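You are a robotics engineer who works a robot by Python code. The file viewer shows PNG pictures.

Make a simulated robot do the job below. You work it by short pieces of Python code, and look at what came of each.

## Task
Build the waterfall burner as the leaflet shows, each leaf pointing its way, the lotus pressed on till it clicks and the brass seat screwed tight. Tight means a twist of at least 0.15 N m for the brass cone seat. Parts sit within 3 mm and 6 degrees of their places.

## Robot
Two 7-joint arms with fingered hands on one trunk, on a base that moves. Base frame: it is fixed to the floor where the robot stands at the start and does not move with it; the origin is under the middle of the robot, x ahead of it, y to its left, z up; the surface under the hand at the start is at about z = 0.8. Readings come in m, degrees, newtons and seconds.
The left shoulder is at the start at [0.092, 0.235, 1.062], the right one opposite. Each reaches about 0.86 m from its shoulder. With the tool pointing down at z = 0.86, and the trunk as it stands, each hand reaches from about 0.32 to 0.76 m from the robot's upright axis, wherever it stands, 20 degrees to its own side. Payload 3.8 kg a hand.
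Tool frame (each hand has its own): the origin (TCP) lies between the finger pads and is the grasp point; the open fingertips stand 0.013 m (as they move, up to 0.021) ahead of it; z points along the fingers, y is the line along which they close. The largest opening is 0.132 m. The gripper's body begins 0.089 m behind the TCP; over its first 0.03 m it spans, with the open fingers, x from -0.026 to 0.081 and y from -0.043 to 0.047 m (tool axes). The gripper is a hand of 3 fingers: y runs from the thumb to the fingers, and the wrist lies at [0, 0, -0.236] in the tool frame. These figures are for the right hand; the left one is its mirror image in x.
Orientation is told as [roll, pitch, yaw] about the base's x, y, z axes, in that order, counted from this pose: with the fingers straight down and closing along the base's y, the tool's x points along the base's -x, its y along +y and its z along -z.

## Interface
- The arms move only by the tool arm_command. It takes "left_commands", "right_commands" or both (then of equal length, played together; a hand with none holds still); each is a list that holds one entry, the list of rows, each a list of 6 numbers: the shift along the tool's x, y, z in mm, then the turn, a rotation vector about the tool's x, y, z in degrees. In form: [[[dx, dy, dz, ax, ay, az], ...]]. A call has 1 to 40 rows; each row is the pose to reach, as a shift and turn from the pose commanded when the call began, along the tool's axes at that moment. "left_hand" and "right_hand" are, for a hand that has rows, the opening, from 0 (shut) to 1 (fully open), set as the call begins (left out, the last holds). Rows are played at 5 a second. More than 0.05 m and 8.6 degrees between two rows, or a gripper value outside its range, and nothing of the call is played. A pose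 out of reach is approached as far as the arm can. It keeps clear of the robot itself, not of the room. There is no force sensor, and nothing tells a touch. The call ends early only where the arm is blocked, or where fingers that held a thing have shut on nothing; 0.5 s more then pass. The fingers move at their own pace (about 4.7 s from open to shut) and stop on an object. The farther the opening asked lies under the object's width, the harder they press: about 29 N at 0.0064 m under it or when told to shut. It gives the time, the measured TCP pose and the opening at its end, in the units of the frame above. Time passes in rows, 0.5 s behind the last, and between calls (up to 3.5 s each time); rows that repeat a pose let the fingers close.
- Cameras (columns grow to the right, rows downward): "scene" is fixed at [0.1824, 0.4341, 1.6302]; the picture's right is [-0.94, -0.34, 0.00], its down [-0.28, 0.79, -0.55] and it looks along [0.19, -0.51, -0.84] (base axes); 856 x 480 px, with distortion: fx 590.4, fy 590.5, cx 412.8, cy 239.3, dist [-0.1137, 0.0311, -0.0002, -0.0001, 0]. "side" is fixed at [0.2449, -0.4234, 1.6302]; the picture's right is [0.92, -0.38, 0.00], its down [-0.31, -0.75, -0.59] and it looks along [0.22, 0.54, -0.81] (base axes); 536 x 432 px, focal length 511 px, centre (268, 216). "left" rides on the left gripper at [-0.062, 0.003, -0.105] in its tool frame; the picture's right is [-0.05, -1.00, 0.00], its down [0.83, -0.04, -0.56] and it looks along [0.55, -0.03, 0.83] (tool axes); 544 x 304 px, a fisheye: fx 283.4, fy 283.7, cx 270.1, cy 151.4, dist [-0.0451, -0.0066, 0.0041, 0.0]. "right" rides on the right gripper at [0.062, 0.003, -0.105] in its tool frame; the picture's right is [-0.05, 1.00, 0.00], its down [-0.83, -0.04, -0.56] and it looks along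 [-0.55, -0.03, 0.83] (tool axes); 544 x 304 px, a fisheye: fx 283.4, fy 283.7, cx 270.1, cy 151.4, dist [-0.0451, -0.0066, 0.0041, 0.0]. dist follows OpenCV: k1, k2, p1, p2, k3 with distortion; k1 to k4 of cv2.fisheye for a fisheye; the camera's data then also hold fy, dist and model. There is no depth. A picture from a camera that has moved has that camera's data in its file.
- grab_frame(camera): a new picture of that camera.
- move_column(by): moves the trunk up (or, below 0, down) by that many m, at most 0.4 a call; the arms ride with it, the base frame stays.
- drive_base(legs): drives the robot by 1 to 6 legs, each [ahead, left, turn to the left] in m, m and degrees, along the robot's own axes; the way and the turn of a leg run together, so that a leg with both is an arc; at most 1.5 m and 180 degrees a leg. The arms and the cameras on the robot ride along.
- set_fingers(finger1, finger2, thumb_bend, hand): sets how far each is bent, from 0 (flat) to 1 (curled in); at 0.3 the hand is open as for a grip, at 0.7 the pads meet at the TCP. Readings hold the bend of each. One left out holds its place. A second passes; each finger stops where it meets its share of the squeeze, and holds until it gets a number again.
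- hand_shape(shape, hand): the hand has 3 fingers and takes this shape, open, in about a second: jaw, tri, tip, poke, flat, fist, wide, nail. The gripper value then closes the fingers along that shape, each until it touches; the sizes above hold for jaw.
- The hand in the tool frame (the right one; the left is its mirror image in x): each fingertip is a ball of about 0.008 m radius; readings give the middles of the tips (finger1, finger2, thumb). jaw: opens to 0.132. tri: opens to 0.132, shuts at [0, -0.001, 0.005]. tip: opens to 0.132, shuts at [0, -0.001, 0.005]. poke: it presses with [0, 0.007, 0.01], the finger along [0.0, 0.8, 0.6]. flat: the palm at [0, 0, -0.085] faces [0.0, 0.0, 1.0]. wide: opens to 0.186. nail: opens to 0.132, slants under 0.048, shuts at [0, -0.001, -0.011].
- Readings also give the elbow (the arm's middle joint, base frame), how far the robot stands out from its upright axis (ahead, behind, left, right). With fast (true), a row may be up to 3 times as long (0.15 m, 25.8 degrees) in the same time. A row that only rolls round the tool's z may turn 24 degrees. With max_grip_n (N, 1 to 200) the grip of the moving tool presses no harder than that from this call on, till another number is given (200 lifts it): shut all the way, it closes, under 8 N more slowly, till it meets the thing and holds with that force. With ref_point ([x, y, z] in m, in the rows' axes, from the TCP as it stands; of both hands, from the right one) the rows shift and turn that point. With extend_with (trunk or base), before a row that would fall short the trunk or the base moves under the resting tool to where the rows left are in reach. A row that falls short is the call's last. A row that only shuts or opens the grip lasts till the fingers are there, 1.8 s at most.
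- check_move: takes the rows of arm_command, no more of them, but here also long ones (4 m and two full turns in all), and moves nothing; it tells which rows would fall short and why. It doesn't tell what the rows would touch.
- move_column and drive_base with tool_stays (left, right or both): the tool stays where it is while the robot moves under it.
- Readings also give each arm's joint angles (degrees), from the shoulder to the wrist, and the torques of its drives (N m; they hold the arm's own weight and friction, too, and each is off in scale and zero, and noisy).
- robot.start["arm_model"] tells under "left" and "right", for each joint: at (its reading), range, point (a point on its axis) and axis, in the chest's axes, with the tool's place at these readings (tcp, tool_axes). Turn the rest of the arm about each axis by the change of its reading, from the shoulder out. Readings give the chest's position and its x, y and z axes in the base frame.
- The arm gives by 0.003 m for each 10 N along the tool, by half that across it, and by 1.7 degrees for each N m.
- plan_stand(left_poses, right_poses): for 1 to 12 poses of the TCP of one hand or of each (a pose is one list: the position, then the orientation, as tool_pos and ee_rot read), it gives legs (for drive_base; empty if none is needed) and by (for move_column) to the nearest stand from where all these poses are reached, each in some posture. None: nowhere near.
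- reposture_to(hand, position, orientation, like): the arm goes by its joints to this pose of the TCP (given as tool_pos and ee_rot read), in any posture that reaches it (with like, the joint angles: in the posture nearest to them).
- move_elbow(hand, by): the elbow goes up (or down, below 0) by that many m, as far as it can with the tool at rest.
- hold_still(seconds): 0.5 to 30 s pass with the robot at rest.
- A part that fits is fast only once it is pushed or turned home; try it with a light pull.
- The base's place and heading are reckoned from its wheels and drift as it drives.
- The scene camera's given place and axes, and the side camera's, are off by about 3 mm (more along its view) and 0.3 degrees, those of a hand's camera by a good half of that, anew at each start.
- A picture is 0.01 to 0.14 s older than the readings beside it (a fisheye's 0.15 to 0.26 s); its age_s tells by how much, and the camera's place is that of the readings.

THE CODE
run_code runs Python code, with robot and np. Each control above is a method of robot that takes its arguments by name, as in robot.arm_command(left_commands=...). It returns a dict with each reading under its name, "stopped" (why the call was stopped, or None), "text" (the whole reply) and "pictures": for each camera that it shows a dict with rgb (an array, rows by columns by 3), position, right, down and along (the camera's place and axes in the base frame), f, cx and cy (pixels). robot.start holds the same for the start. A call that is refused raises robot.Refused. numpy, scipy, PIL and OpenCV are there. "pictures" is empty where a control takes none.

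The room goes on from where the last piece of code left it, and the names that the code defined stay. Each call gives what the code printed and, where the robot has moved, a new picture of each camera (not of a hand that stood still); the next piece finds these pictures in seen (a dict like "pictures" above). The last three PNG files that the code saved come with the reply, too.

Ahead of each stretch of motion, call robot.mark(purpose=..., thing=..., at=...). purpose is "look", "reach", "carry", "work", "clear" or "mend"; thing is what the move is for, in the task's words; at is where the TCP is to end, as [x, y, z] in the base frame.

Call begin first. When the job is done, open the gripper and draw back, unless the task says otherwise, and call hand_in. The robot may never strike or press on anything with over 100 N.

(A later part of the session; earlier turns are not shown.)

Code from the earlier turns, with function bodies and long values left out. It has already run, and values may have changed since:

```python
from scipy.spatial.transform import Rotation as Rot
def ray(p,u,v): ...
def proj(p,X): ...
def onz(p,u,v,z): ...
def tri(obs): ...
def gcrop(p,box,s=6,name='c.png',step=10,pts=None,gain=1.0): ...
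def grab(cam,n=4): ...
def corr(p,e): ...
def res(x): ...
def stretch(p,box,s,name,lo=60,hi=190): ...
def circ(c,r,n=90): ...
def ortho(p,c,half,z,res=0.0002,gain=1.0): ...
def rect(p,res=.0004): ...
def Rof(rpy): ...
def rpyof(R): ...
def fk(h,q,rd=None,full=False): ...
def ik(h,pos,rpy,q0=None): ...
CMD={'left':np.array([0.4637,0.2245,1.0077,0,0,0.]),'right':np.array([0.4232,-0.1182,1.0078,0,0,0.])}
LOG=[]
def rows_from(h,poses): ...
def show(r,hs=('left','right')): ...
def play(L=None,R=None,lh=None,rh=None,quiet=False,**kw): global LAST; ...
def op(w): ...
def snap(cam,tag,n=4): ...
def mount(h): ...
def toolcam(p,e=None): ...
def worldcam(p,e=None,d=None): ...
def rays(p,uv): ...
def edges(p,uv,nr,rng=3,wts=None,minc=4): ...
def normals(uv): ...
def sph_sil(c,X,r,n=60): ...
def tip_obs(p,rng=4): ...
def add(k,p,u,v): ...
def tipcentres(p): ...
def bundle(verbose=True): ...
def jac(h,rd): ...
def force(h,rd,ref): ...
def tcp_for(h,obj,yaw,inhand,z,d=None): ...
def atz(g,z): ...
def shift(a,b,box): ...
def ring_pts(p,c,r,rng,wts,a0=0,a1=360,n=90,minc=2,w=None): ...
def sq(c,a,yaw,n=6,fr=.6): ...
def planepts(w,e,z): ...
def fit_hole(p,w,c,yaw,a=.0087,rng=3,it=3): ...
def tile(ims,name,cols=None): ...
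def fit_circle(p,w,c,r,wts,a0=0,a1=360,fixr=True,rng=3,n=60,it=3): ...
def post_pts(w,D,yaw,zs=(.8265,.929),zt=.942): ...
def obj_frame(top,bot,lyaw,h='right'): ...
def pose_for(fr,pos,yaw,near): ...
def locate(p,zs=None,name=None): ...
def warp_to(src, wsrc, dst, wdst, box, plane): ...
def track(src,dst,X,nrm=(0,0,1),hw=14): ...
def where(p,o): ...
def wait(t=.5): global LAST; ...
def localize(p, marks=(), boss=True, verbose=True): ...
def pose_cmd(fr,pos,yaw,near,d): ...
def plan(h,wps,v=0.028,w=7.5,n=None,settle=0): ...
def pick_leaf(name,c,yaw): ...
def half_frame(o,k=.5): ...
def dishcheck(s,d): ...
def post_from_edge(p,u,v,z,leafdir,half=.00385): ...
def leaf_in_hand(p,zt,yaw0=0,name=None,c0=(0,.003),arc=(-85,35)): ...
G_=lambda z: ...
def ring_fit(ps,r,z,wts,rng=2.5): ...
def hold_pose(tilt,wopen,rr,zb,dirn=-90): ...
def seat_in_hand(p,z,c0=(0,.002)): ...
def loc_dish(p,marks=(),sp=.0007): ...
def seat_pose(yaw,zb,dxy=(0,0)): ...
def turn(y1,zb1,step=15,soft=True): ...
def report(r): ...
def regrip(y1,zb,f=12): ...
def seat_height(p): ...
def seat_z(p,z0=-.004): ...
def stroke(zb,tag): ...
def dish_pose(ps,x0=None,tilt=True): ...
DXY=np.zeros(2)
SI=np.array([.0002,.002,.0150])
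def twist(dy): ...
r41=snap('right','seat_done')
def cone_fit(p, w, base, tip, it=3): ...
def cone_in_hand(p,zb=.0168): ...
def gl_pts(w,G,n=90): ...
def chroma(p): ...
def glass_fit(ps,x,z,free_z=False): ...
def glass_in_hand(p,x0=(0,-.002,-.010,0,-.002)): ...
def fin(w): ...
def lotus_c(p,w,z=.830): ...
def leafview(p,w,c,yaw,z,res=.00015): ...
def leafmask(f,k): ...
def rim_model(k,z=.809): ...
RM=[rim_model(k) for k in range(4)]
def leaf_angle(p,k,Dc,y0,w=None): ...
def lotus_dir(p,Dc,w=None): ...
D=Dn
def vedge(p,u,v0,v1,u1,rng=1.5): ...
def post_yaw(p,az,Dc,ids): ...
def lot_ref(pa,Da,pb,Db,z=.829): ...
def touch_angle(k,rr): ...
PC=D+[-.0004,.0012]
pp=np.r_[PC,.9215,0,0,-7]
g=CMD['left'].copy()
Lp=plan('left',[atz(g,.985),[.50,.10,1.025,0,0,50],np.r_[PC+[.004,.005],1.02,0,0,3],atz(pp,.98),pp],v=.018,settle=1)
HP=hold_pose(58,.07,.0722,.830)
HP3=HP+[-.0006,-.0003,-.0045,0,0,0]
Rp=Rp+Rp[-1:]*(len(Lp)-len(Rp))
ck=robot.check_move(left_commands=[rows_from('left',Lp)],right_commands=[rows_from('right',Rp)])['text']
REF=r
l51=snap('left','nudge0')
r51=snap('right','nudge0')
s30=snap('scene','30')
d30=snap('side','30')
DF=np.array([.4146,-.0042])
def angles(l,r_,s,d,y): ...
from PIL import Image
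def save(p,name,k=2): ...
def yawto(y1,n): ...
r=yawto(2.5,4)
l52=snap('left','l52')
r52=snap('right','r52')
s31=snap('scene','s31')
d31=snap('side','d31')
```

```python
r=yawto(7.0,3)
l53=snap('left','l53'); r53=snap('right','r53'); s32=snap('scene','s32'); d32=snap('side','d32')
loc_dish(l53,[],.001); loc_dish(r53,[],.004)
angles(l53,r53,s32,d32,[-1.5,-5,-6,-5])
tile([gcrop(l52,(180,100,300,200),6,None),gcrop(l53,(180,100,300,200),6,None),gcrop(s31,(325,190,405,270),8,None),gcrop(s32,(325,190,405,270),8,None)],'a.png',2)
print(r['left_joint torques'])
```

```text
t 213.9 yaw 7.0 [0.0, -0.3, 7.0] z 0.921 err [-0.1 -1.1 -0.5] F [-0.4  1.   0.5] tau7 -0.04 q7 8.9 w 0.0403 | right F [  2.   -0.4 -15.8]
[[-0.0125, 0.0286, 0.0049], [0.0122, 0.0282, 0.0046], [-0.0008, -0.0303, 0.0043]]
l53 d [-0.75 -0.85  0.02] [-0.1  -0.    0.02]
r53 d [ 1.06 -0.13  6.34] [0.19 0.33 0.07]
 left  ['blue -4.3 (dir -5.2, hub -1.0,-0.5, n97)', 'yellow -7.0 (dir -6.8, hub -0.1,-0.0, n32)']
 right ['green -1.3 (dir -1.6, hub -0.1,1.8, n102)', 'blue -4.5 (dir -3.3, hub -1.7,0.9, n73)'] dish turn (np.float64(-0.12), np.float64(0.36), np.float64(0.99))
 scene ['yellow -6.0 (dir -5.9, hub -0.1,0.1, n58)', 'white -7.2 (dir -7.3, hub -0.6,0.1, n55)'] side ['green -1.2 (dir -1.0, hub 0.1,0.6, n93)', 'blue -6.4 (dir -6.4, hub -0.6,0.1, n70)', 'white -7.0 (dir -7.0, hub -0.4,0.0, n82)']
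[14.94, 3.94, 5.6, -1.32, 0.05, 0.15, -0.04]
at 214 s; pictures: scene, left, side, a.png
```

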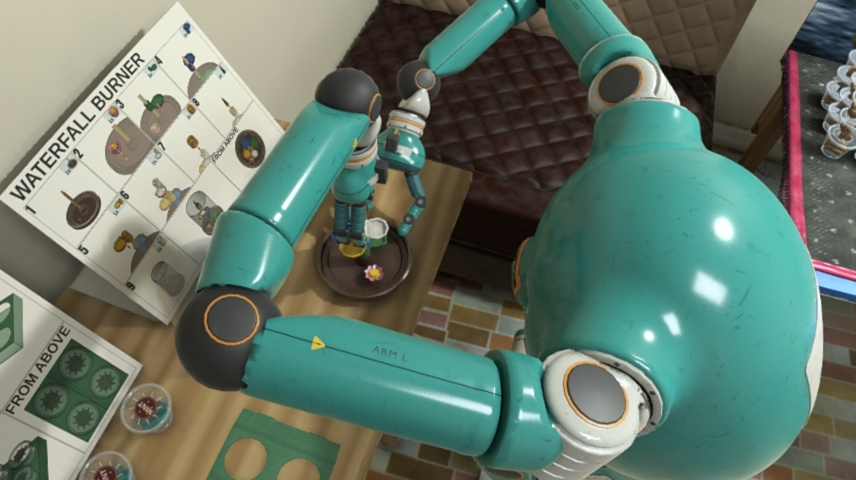

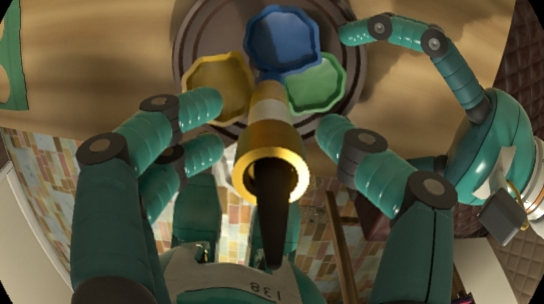

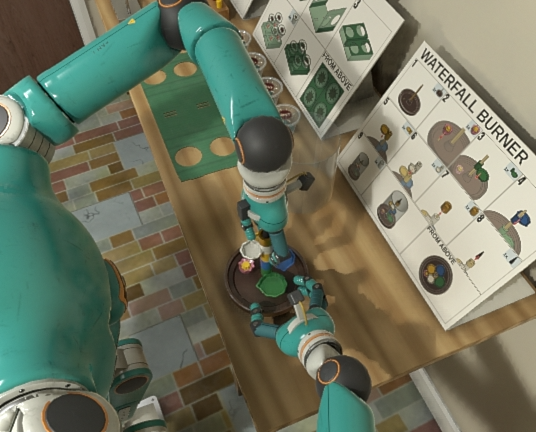

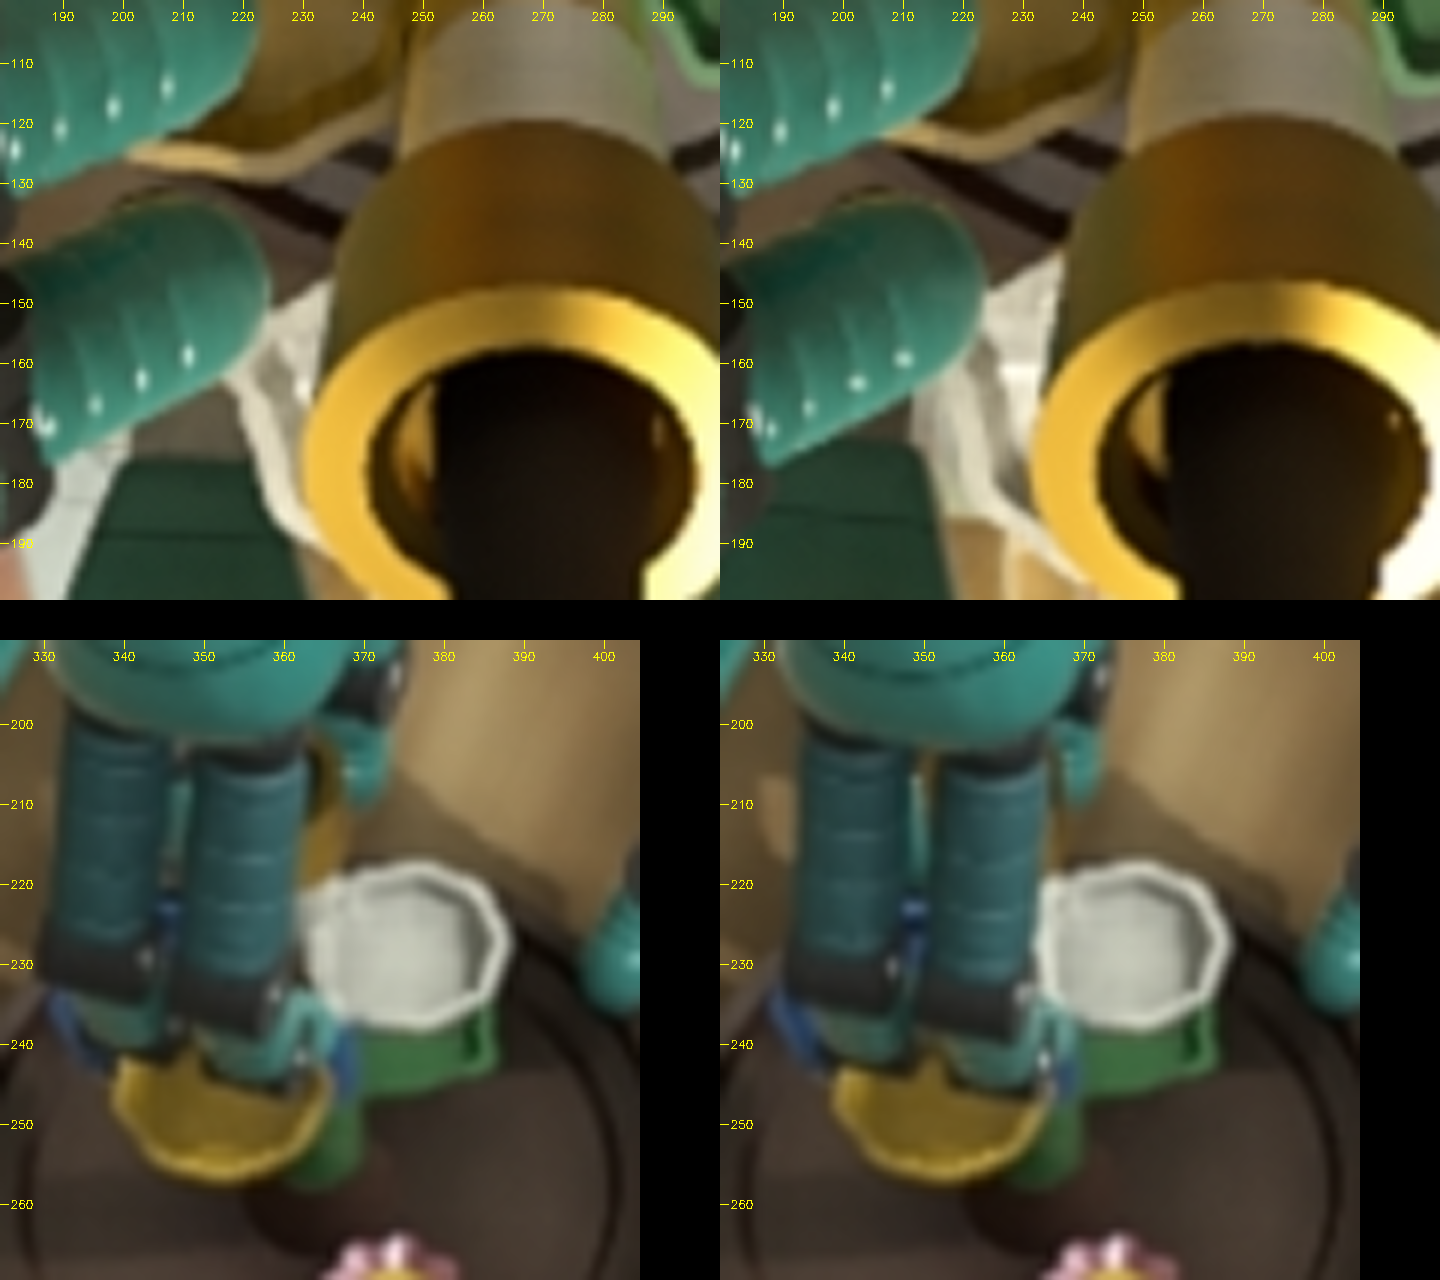

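```python
M=RM[3]; print(M.shape, M[:,2].min(),M[:,2].max()); 
import matplotlib; matplotlib.use('Agg'); import matplotlib.pyplot as plt
```

```text
(105, 3) 0.0 0.0
Traceback (most recent call last):
  File "code83", line 2, in <module>
    import matplotlib; matplotlib.use('Agg'); import matplotlib.pyplot as plt
    ^^^^^^^^^^^^^^^^^
ModuleNotFoundError: No module named 'matplotlib'
at 214 s; pictures: none, as the robot has not moved
```

```python
def leafpts(k,a,Dc=D): return RM[k]@Rot.from_euler('z',90*(k-1)+a,degrees=True).as_matrix().T+np.r_[Dc,.809+.0303+.026*k]
P=leafpts(3,-7.2); rel=P[:,:2]-D
print(np.c_[np.round(np.hypot(*rel.T)*1000,1),np.round(np.degrees(np.arctan2(rel[:,1],rel[:,0]))%360,1)][::3].tolist())
for p in (l51,l52,l53):
    g=p['cmd'].copy(); T=np.array(p['rd']['left_fingertips'])@Rof(g[3:]).T+g[:3]+p['d'][:3]
    t=T[1]; print(p['tag'],np.round(T,4).tolist(),'r',np.hypot(*(t[:2]-D)),'ang',np.degrees(np.arctan2(*(t[:2]-D)[::-1])),'dist to rim',np.linalg.norm(P-t,axis=1).min())
ims=[gcrop(p,(180,120,260,200),8,None,pts=np.vstack([proj(worldcam(p),P),proj(toolcam(p),np.array(p['rd']['left_fingertips']))])) for p in (l51,l52,l53)]
ims+=[gcrop(p,(225,220,295,290),9,None) for p in (d30,d31,d32)]
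tile(ims,'a.png',3)
gcrop(r53,(200,0,400,140),7,'b.png',gain=1.4)
```

```text
[[20.4, 127.4], [22.8, 128.4], [25.8, 126.6], [28.8, 126.7], [30.6, 131.2], [31.5, 137.4], [33.1, 140.7], [34.6, 143.7], [36.0, 146.5], [37.8, 148.8], [39.4, 151.3], [40.7, 154.0], [41.1, 157.3], [41.5, 160.4], [42.3, 163.1], [43.3, 165.9], [44.0, 168.8], [44.2, 171.8], [43.3, 174.7], [43.1, 177.7], [43.1, 180.7], [43.1, 183.8], [42.7, 186.9], [41.4, 189.7], [39.8, 192.2], [39.0, 195.3], [38.1, 198.7], [36.8, 201.9], [34.7, 204.1], [32.8, 206.4], [30.9, 209.0], [29.0, 212.1], [26.9, 214.9], [24.5, 216.9], [22.0, 217.1]]
nudge0 [[0.4301, 0.0226, 0.9179], [0.4055, 0.0253, 0.9182], [0.4113, -0.0344, 0.9185]] r 0.031083320532875273 ang 106.83710383124982 dist to rim 0.010574662417180743
l52 [[0.425, 0.0246, 0.917], [0.4003, 0.0231, 0.9173], [0.4158, -0.0348, 0.9176]] r 0.031037630654927945 ang 117.21561798319544 dist to rim 0.0054293331950829166
l53 [[0.4223, 0.0258, 0.9166], [0.3978, 0.0223, 0.9169], [0.4178, -0.0341, 0.9172]] r 0.031614197820074845 ang 121.86747170160027 dist to rim 0.003730126622523856
at 214 s; pictures: a.png, b.png
```

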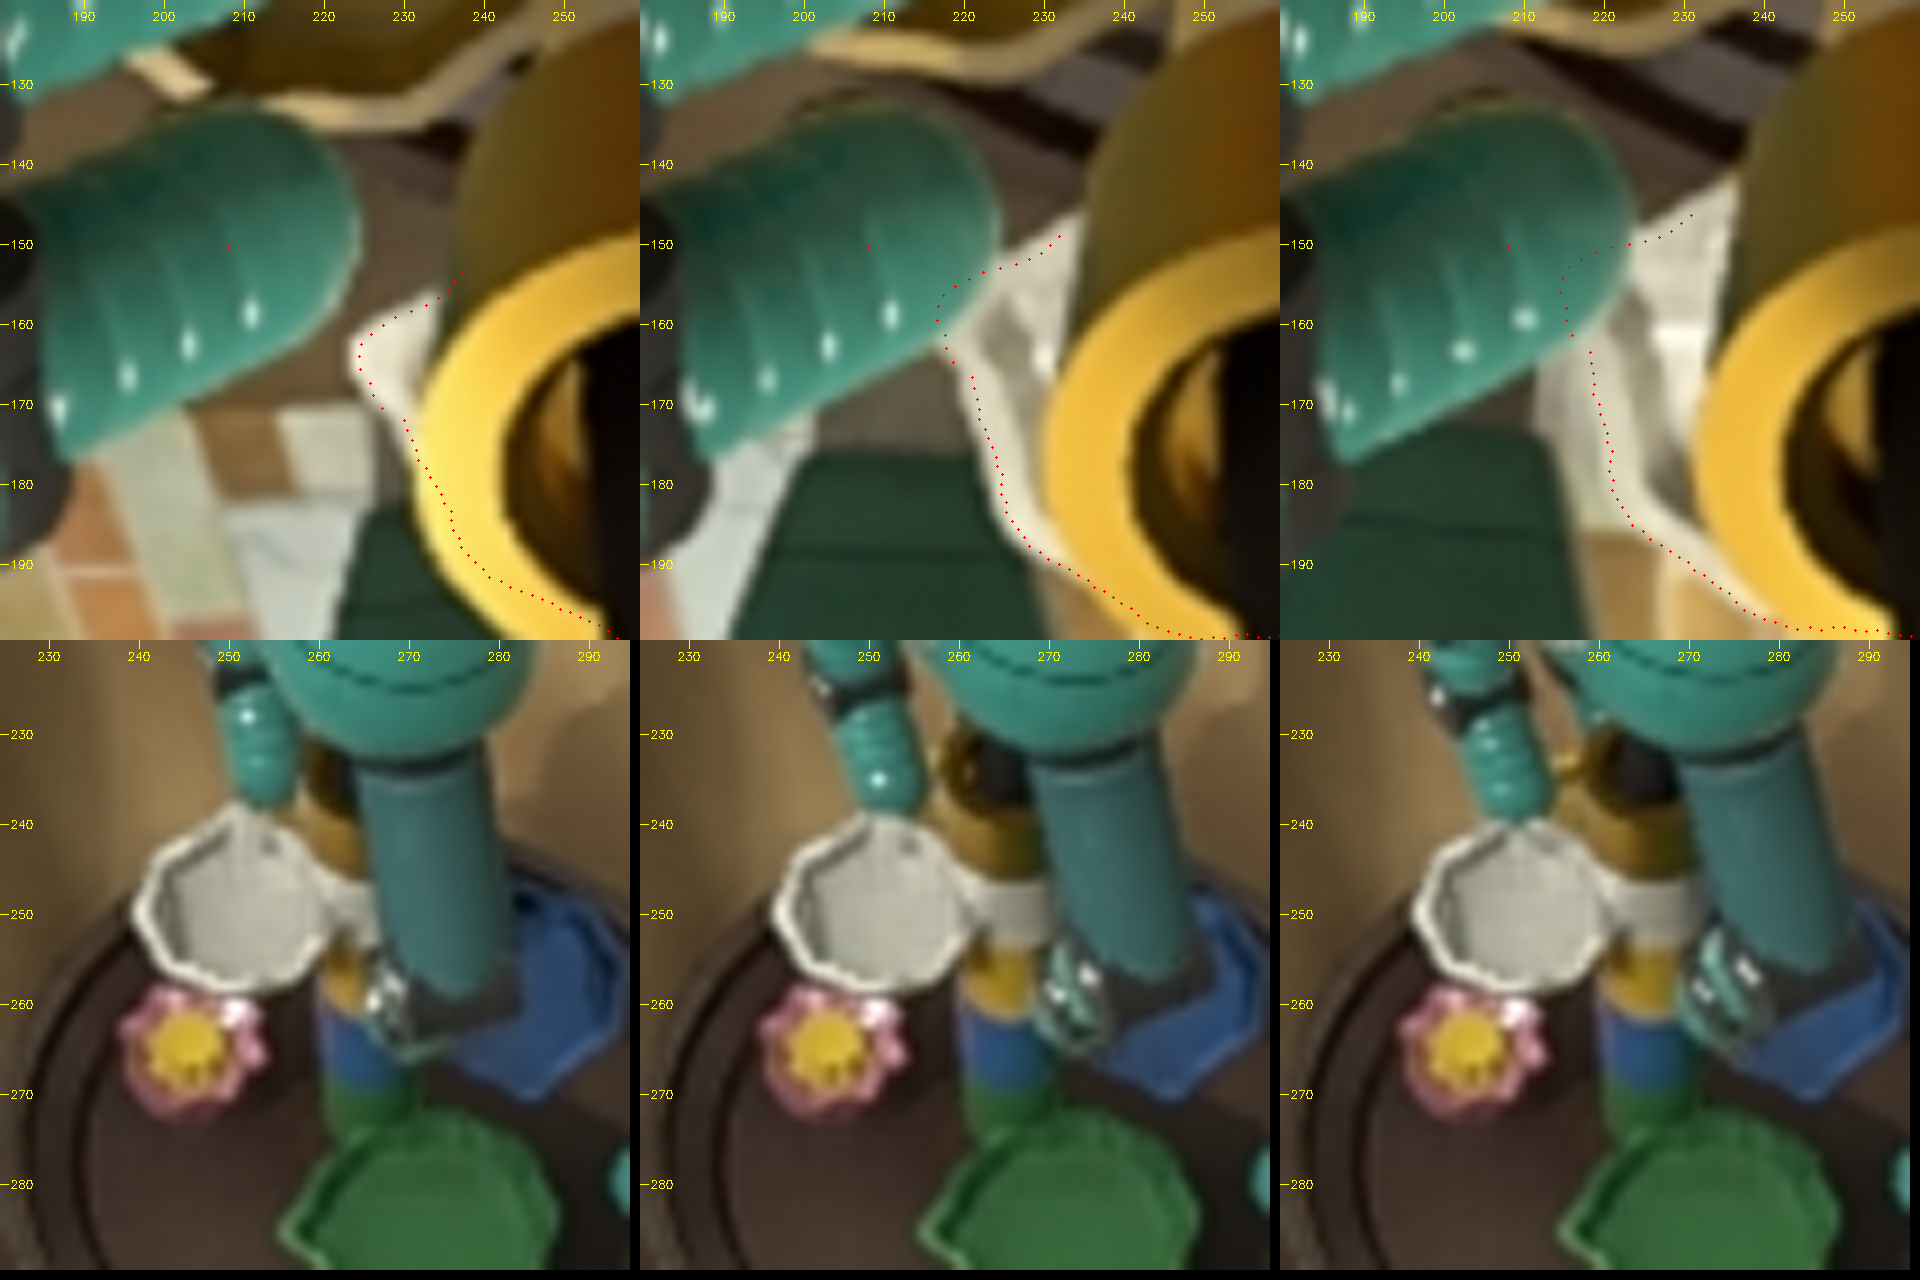

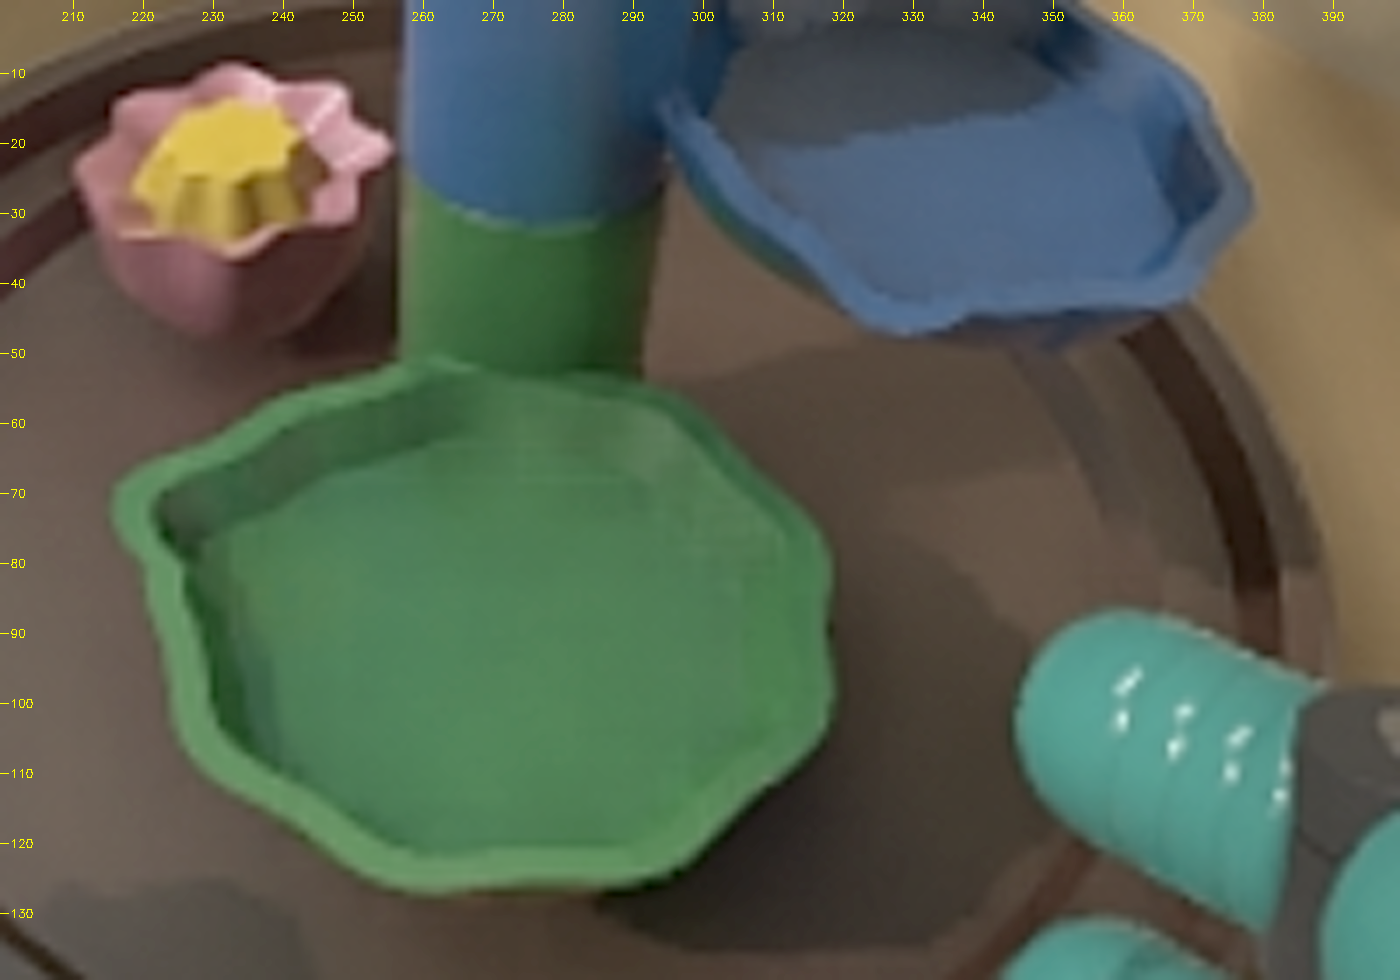

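```python
r=yawto(12.0,3)
l54=snap('left','l54'); r54=snap('right','r54'); s33=snap('scene','s33'); d33=snap('side','d33')
loc_dish(l54,[],.001); loc_dish(r54,[],.004)
angles(l54,r54,s33,d33,[-1.5,-4,-5,-4])
tile([gcrop(l53,(180,100,300,200),6,None),gcrop(l54,(180,100,300,200),6,None),gcrop(d32,(225,220,305,290),9,None),gcrop(d33,(225,220,305,290),9,None)],'a.png',2)
print(r['left_joint torques'])
```

```text
t 214.9 yaw 12.0 [0.0, -0.1, 11.8] z 0.9208 err [-0.3 -1.6 -0.7] F [-0.9 -0.   1.3] tau7 0.05 q7 13.7 w 0.0408 | right F [  1.3  -0.6 -14.7]
[[-0.0125, 0.0286, 0.0049], [0.0118, 0.0292, 0.0048], [-0.0008, -0.0303, 0.0043]]
l54 d [-0.84 -0.94  0.13] [ 0.    0.09 -0.01]
r54 d [ 0.85 -0.46  6.37] [0.15 0.32 0.08]
 left  ['blue -4.6 (dir -5.7, hub -1.3,-0.6, n89)', 'yellow -6.6 (dir -6.1, hub -0.4,-0.7, n36)']
 right ['green -1.2 (dir -1.6, hub -0.2,1.8, n105)', 'blue -4.6 (dir -3.6, hub -1.8,0.7, n74)'] dish turn (np.float64(0.02), np.float64(0.09), np.float64(0.99))
 scene ['yellow -5.8 (dir -5.7, hub -0.0,0.1, n57)', 'white -7.2 (dir -7.2, hub -0.7,0.1, n55)'] side ['green -1.1 (dir -0.9, hub 0.1,0.6, n95)', 'blue -6.0 (dir -6.7, hub -1.1,-0.3, n53)', 'white -7.0 (dir -6.8, hub -0.4,-0.0, n81)']
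[15.86, 2.96, 5.73, -1.47, 0.15, -0.09, 0.05]
at 215 s; pictures: scene, left, side, a.png
```

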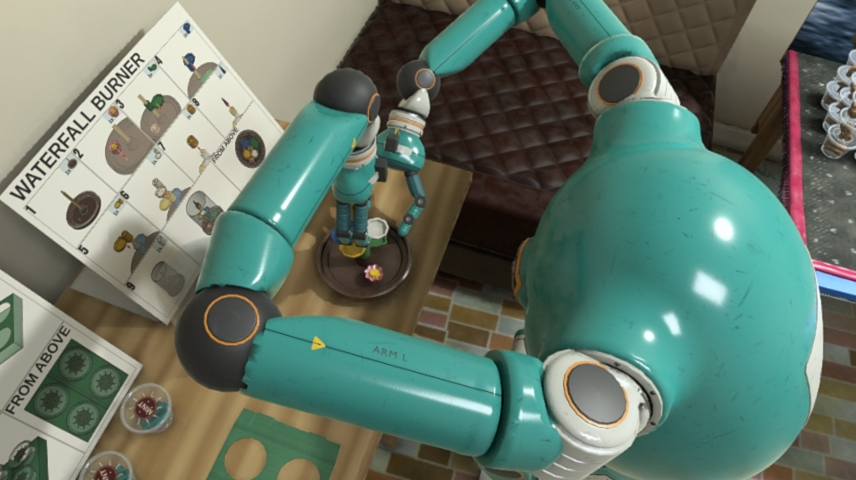

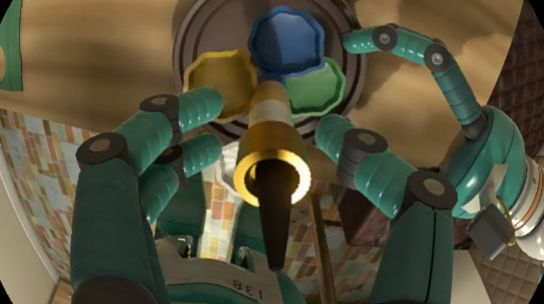

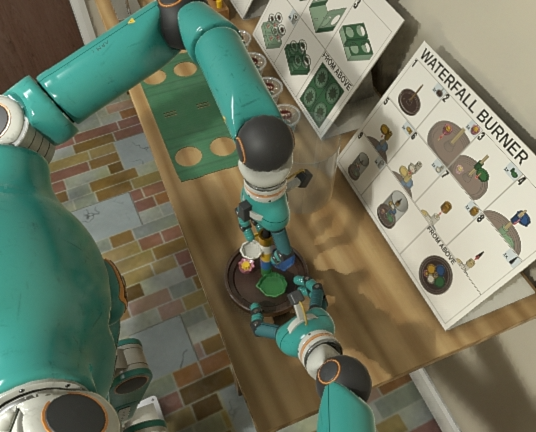

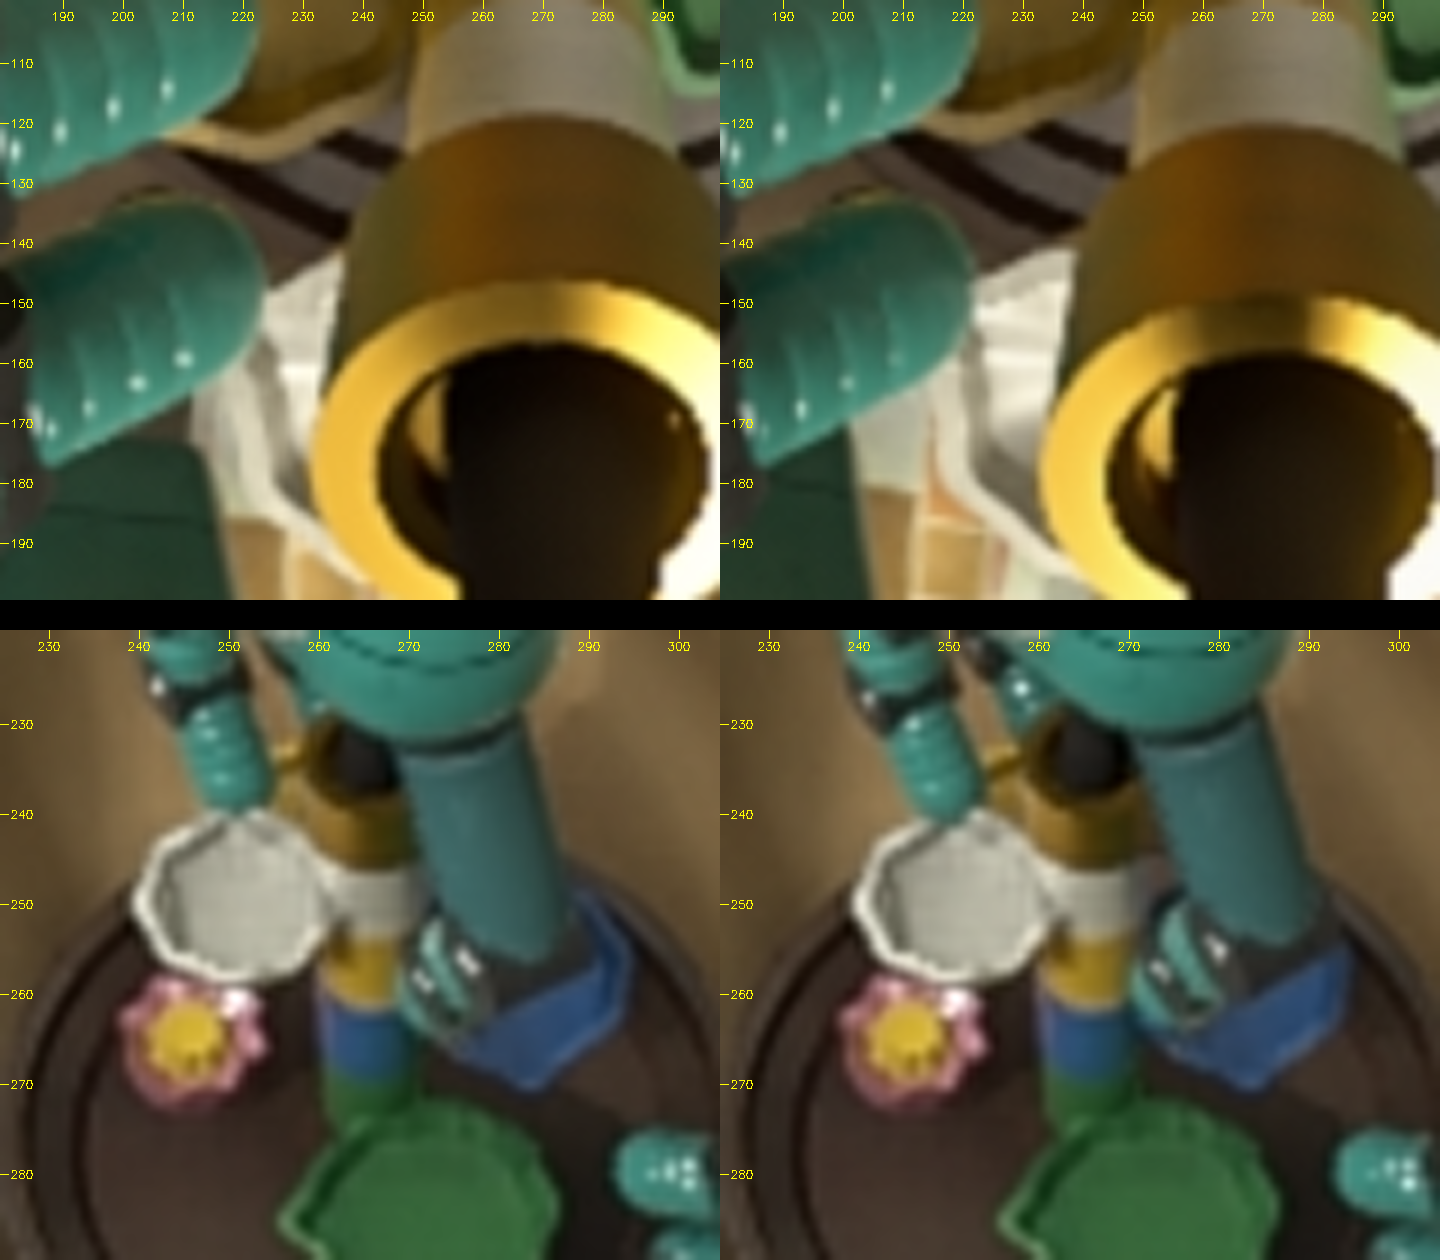

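```python
r=yawto(16.0,3)
l55=snap('left','l55'); r55=snap('right','r55'); s34=snap('scene','s34'); d34=snap('side','d34')
loc_dish(l55,[],.001); loc_dish(r55,[],.004)
angles(l55,r55,s34,d34,[-1.5,-4,-5,-4])
tile([gcrop(l54,(180,100,300,200),6,None),gcrop(l55,(180,100,300,200),6,None),gcrop(d33,(225,220,305,290),9,None),gcrop(d34,(225,220,305,290),9,None)],'a.png',2)
print(r['left_joint torques'])
```

```text
t 215.9 yaw 16.0 [-0.1, -0.1, 15.9] z 0.9223 err [-0.9  0.   0.8] F [-1.5 -1.1  1.4] tau7 0.01 q7 17.9 w 0.0409 | right F [  1.8   1.3 -15.9]
[[-0.0125, 0.0286, 0.0049], [0.0118, 0.0292, 0.0048], [-0.0008, -0.0303, 0.0043]]
l55 d [-0.27 -0.61 -0.02] [-0.16 -0.03  0.03]
r55 d [ 0.69 -0.12  6.22] [0.18 0.35 0.07]
 left  ['blue -4.2 (dir -5.1, hub -1.4,-0.5, n93)', 'yellow -5.9 (dir -5.5, hub -0.3,-0.4, n36)']
 right ['green -1.1 (dir -1.5, hub -0.2,1.8, n104)', 'blue -4.4 (dir -3.3, hub -1.7,0.8, n72)'] dish turn (np.float64(-0.2), np.float64(0.32), np.float64(0.99))
 scene ['yellow -5.2 (dir -5.0, hub -0.1,0.1, n61)', 'white -6.4 (dir -6.5, hub -0.7,0.1, n56)'] side ['green -1.0 (dir -0.9, hub 0.1,0.6, n95)', 'blue -5.9 (dir -6.4, hub -1.0,-0.2, n60)', 'white -7.1 (dir -6.7, hub -0.4,-0.2, n84)']
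[16.17, 2.65, 5.84, -1.3, 0.29, -0.36, 0.01]
at 216 s; pictures: scene, left, side, a.png
```

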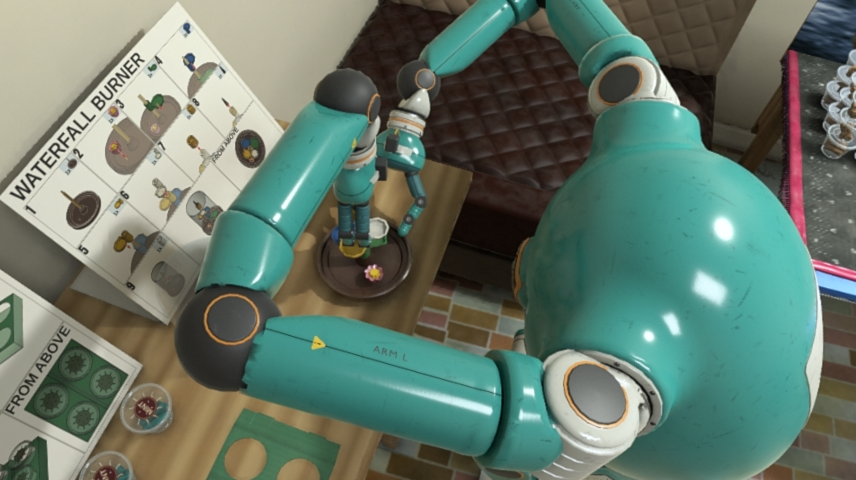

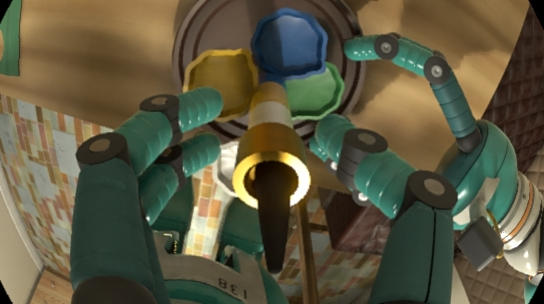

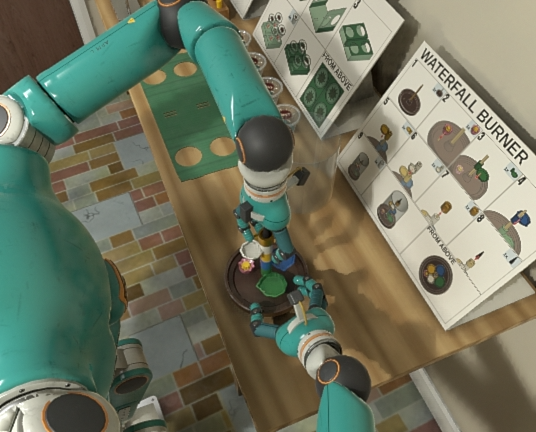

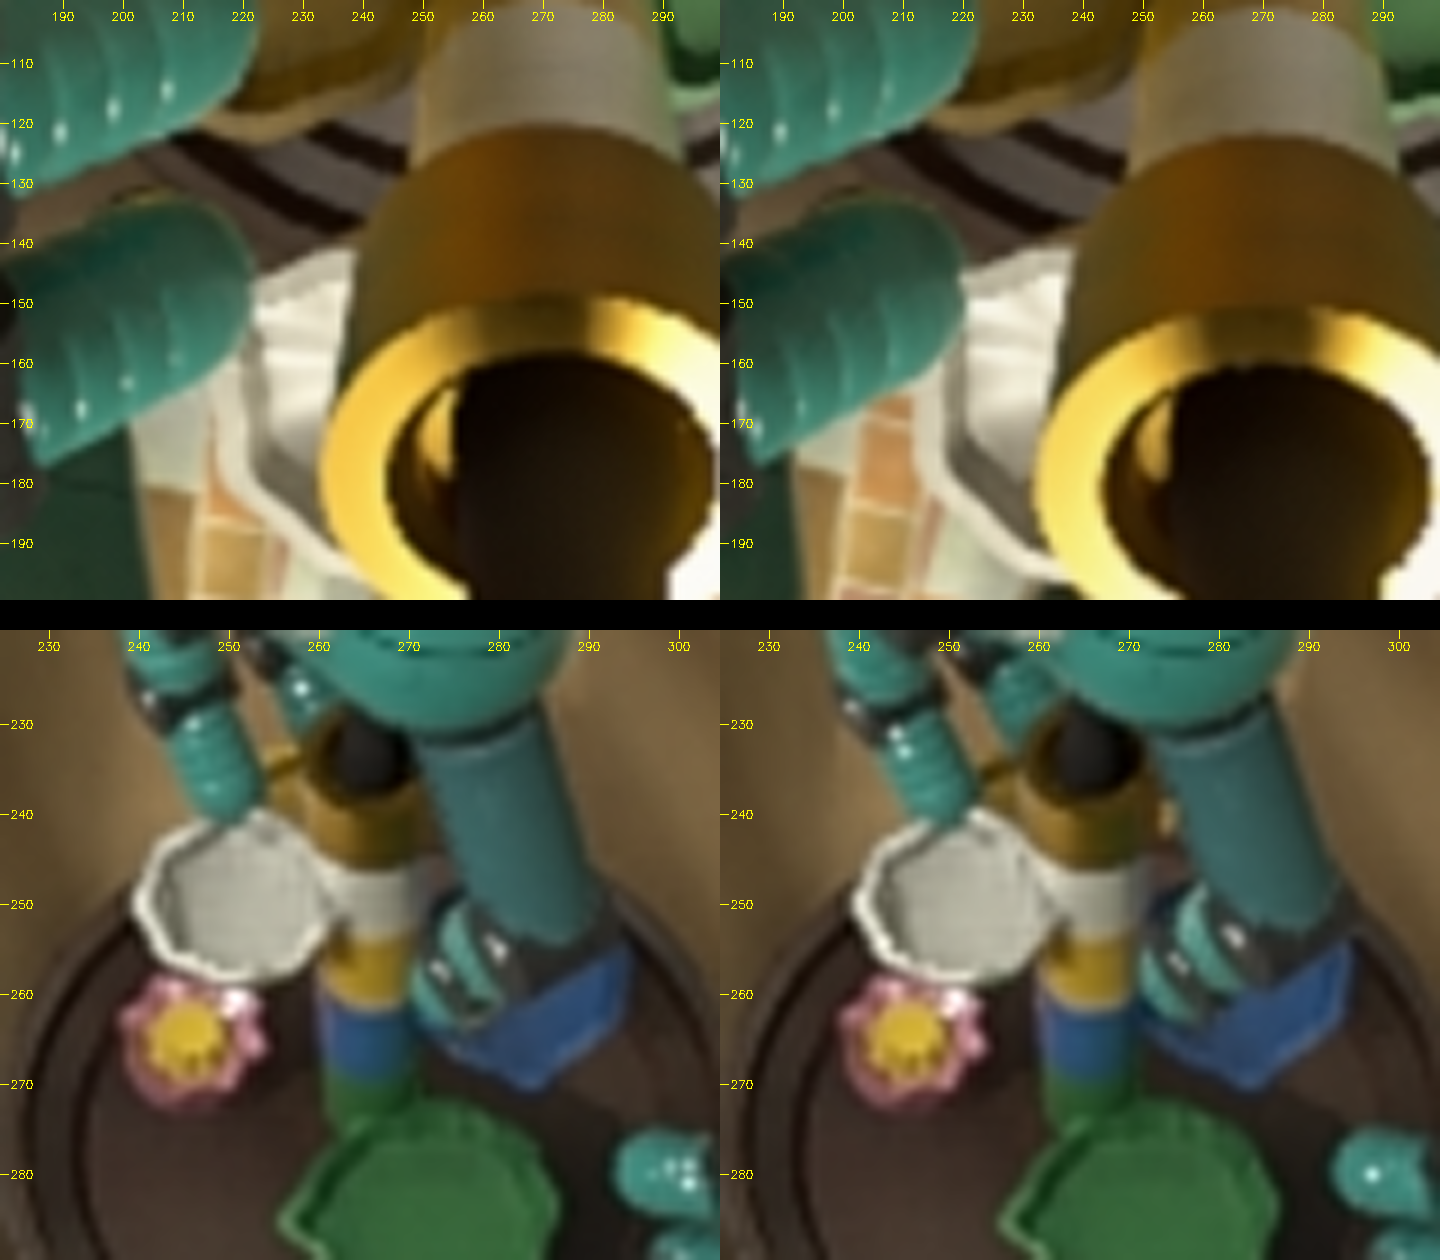

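```python
r=yawto(21.0,3)
l56=snap('left','l56'); r56=snap('right','r56'); s35=snap('scene','s35'); d35=snap('side','d35')
loc_dish(l56,[],.001); loc_dish(r56,[],.004)
angles(l56,r56,s35,d35,[-1.5,-4,-4,-4])
tile([gcrop(l55,(180,100,310,210),5,None),gcrop(l56,(180,100,310,210),5,None),gcrop(d34,(225,220,305,290),8,None),gcrop(d35,(225,220,305,290),8,None)],'a.png',2)
print(r['left_joint torques'])
```

```text
t 217.0 yaw 21.0 [0.2, -0.2, 21.0] z 0.9217 err [1.  0.6 0.2] F [-1.4 -3.3 -0.6] tau7 0.15 q7 22.6 w 0.0406 | right F [  1.    0.2 -14.4]
[[-0.0125, 0.0286, 0.0049], [0.0118, 0.0292, 0.0048], [-0.0008, -0.0303, 0.0043]]
l56 d [ 0.8   0.7  -0.47] [-0.03  0.02  0.01]
r56 d [0.69 0.17 6.11] [0.19 0.37 0.06]
 left  ['blue -3.8 (dir -4.5, hub -1.2,-0.3, n95)', 'yellow -5.2 (dir -5.2, hub -0.0,-0.4, n42)']
 right ['green -1.1 (dir -1.4, hub -0.2,1.7, n104)', 'blue -3.8 (dir -2.9, hub -1.7,0.7, n71)'] dish turn (np.float64(-0.41), np.float64(0.4), np.float64(0.99))
 scene ['yellow -4.2 (dir -4.1, hub -0.1,-0.3, n65)', 'white -4.4 (dir -4.4, hub -0.7,0.0, n56)'] side ['green -1.3 (dir -1.1, hub 0.2,0.2, n93)', 'blue -6.0 (dir -6.4, hub -0.8,-0.2, n67)', 'white -5.7 (dir -5.3, hub -0.5,-0.2, n79)']
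[15.49, 2.81, 5.78, -0.87, 0.25, -0.9, 0.15]
at 217 s; pictures: scene, left, side, a.png
```

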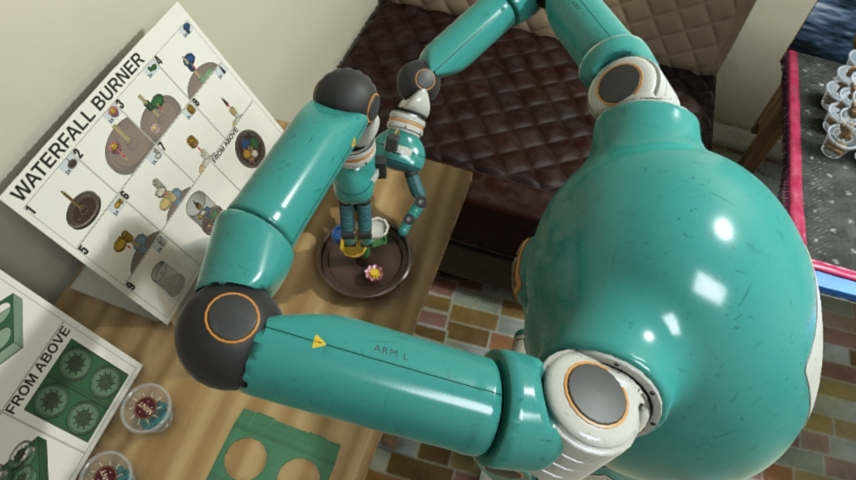

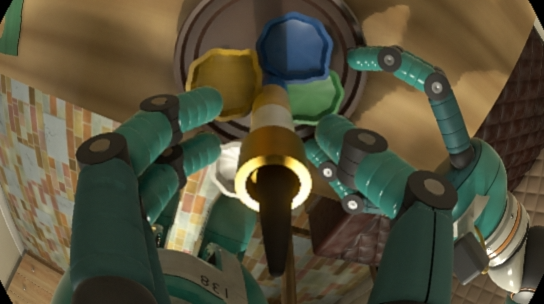

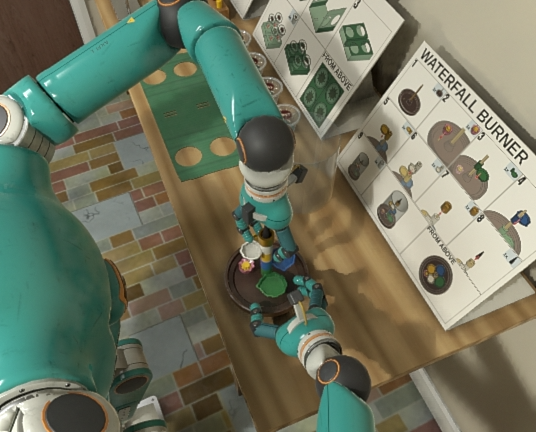

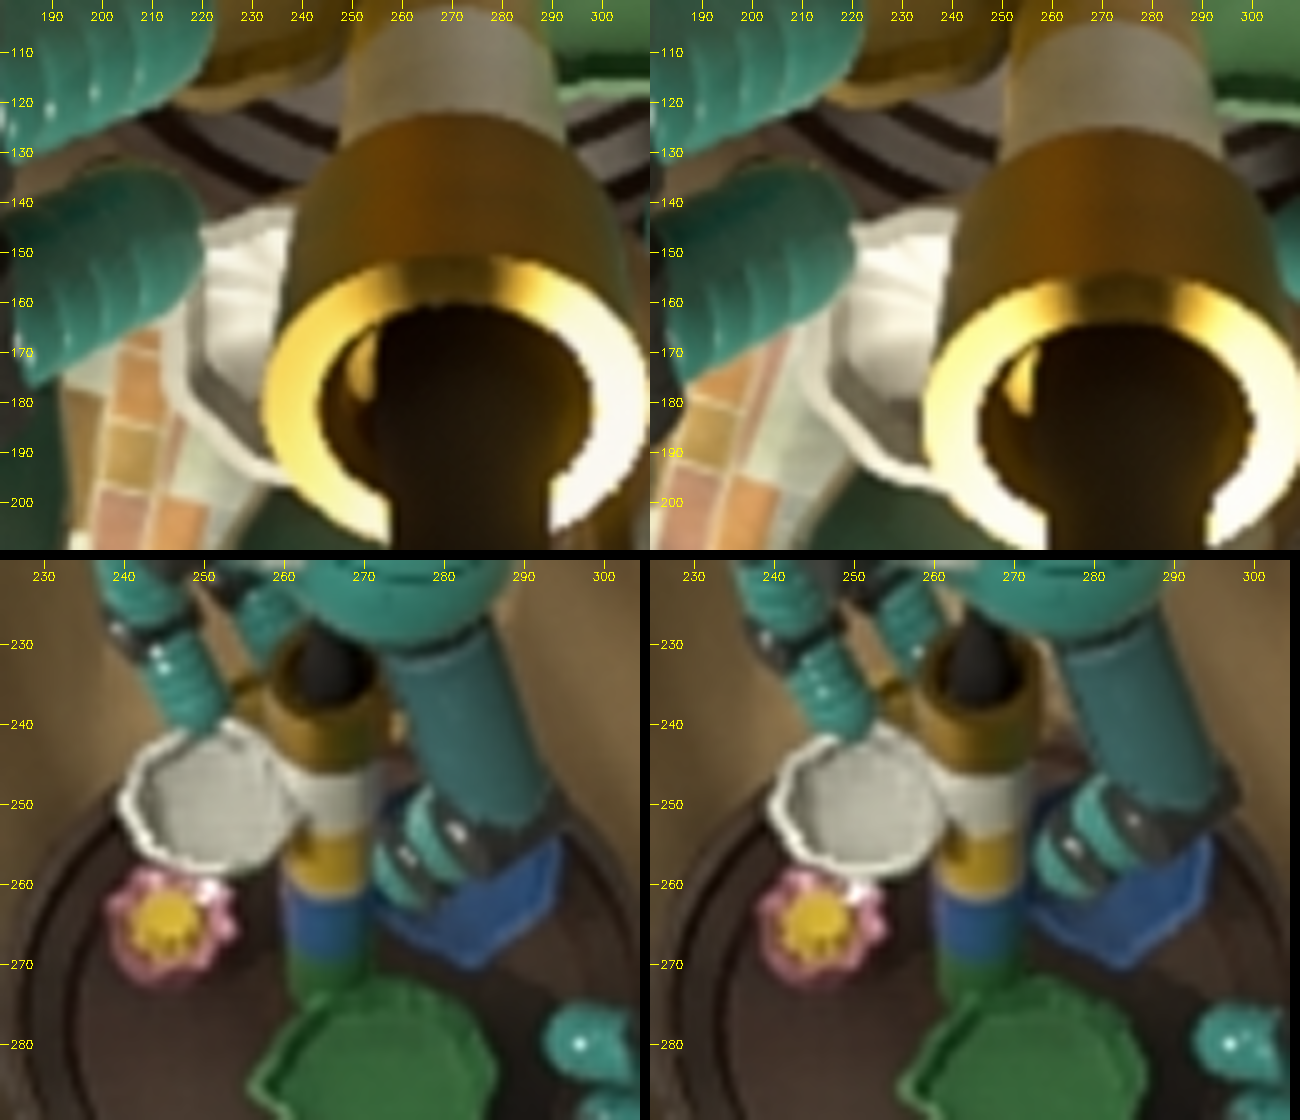

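```python
for i,(rd,c) in enumerate(LOG):
    if abs(c['left'][0]-.415)<.02 and abs(c['left'][1])<.02 and .93<c['left'][2]<.96 and rd['left_width']<.05:
        print(i,rd['time'],np.round(c['left'][[2,5]],4),rd['left_ee_rot'][2],'w',rd['left_width'],'tau7',rd['left_joint torques'][6])
print(SI,DXY)
```

```text
43 90.7 [  0.9537 156.    ] 156.1 w 0.0182 tau7 -0.08
44 91.8 [  0.951 156.   ] 156.1 w 0.0183 tau7 -0.03
45 94.0 [ 0.9505 50.    ] 50.0 w 0.018 tau7 -0.07
46 96.1 [  0.95 -60.  ] -60.3 w 0.018 tau7 -0.11
47 98.3 [   0.9495 -168.    ] -168.1 w 0.0175 tau7 -0.06
48 102.4 [  0.9518 156.    ] 156.0 w 0.0302 tau7 -0.05
49 103.8 [  0.9518 156.    ] 155.9 w 0.0183 tau7 0.0
50 106.7 [ 0.9508 -6.    ] -6.3 w 0.0184 tau7 -0.05
51 109.5 [   0.9498 -168.    ] -168.0 w 0.0173 tau7 -0.07
52 113.5 [  0.9508 156.    ] 156.2 w 0.029 tau7 -0.09
53 114.8 [  0.9508 156.    ] 155.8 w 0.0172 tau7 -0.04
54 117.7 [ 0.9499 -6.    ] -6.0 w 0.0158 tau7 -0.03
55 120.5 [   0.949 -168.   ] -168.1 w 0.0158 tau7 -0.08
56 124.4 [  0.95 156.  ] 156.1 w 0.0296 tau7 -0.01
57 125.6 [  0.95 156.  ] 155.8 w 0.0178 tau7 -0.01
58 128.1 [ 0.9493 -6.    ] -6.3 w 0.0177 tau7 -0.06
59 130.4 [   0.9486 -168.    ] -168.3 w 0.0176 tau7 0.0
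60 135.3 [  0.9493 156.    ] 156.2 w 0.0294 tau7 -0.05
61 136.5 [  0.9493 156.    ] 156.0 w 0.0187 tau7 0.09
62 139.0 [ 0.9486 -6.    ] -6.5 w 0.0178 tau7 -0.03
63 141.4 [   0.9479 -168.    ] -167.5 w 0.0155 tau7 -0.31
64 143.4 [   0.9479 -164.    ] -163.9 w 0.0172 tau7 -0.06
65 144.9 [   0.9479 -164.    ] -164.0 w 0.0369 tau7 0.0
66 148.5 [  0.9495 105.    ] 104.9 w 0.0369 tau7 0.02
67 150.2 [  0.9495 105.    ] 104.9 w 0.018 tau7 0.04
68 151.3 [  0.9495 100.    ] 100.2 w 0.0179 tau7 -0.09
69 152.0 [ 0.9495 95.    ] 95.4 w 0.0179 tau7 -0.24
70 152.6 [ 0.9495 90.    ] 90.4 w 0.018 tau7 -0.28
71 153.2 [ 0.9495 85.    ] 85.7 w 0.018 tau7 -0.28
72 153.9 [ 0.9495 80.    ] 80.5 w 0.018 tau7 -0.26
73 154.6 [ 0.9495 80.5   ] 80.4 w 0.0222 tau7 -0.1
74 155.7 [ 0.9495 80.5   ] 80.4 w 0.0317 tau7 -0.01
[0.0002 0.002  0.015 ] [0. 0.]
at 217 s; pictures: none, as the robot has not moved
```

```python
r=yawto(25.0,8)
l57=snap('left','l57'); r57=snap('right','r57'); s36=snap('scene','s36'); d36=snap('side','d36')
loc_dish(l57,[],.001); loc_dish(r57,[],.004)
angles(l57,r57,s36,d36,[-1,-3,-3,-2])
tile([gcrop(l56,(180,100,310,210),5,None),gcrop(l57,(180,100,310,210),5,None),gcrop(d35,(225,220,305,290),8,None),gcrop(d36,(225,220,305,290),8,None)],'a.png',2)
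print(r['left_joint torques'])
```

```text
t 218.8 yaw 25.0 [0.0, 0.0, 24.7] z 0.9211 err [ 0.2  1.7 -0.4] F [-1.1 -3.7 -0. ] tau7 0.06 q7 26.3 w 0.0409 | right F [  0.8   0.9 -14.1]
[[-0.0125, 0.0286, 0.0049], [0.0118, 0.0292, 0.0048], [-0.0008, -0.0303, 0.0043]]
l57 d [ 0.24  0.51 -0.58] [-0.05  0.04 -0.01]
r57 d [0.73 0.17 5.81] [0.19 0.34 0.  ]
 left  ['blue -1.9 (dir -3.3, hub -1.4,-0.8, n93)', 'yellow -2.6 (dir -1.7, hub -0.6,-1.1, n49)']
 right ['green -0.6 (dir -1.4, hub -0.5,1.5, n105)', 'blue -2.2 (dir -1.3, hub -2.0,0.6, n71)'] dish turn (np.float64(-0.34), np.float64(0.7), np.float64(0.99))
 scene ['yellow -0.3 (dir -0.1, hub -0.2,-0.7, n77)', 'white -0.7 (dir -0.4, hub -1.5,-0.2, n54)'] side ['green -1.1 (dir -1.0, hub 0.1,-0.2, n92)', 'blue -5.0 (dir -5.7, hub -1.4,-0.4, n68)', 'white -1.9 (dir -1.2, hub -1.1,-0.4, n77)']
[15.77, 2.53, 6.08, -1.07, 0.19, -0.97, 0.06]
at 219 s; pictures: scene, left, side, a.png
```

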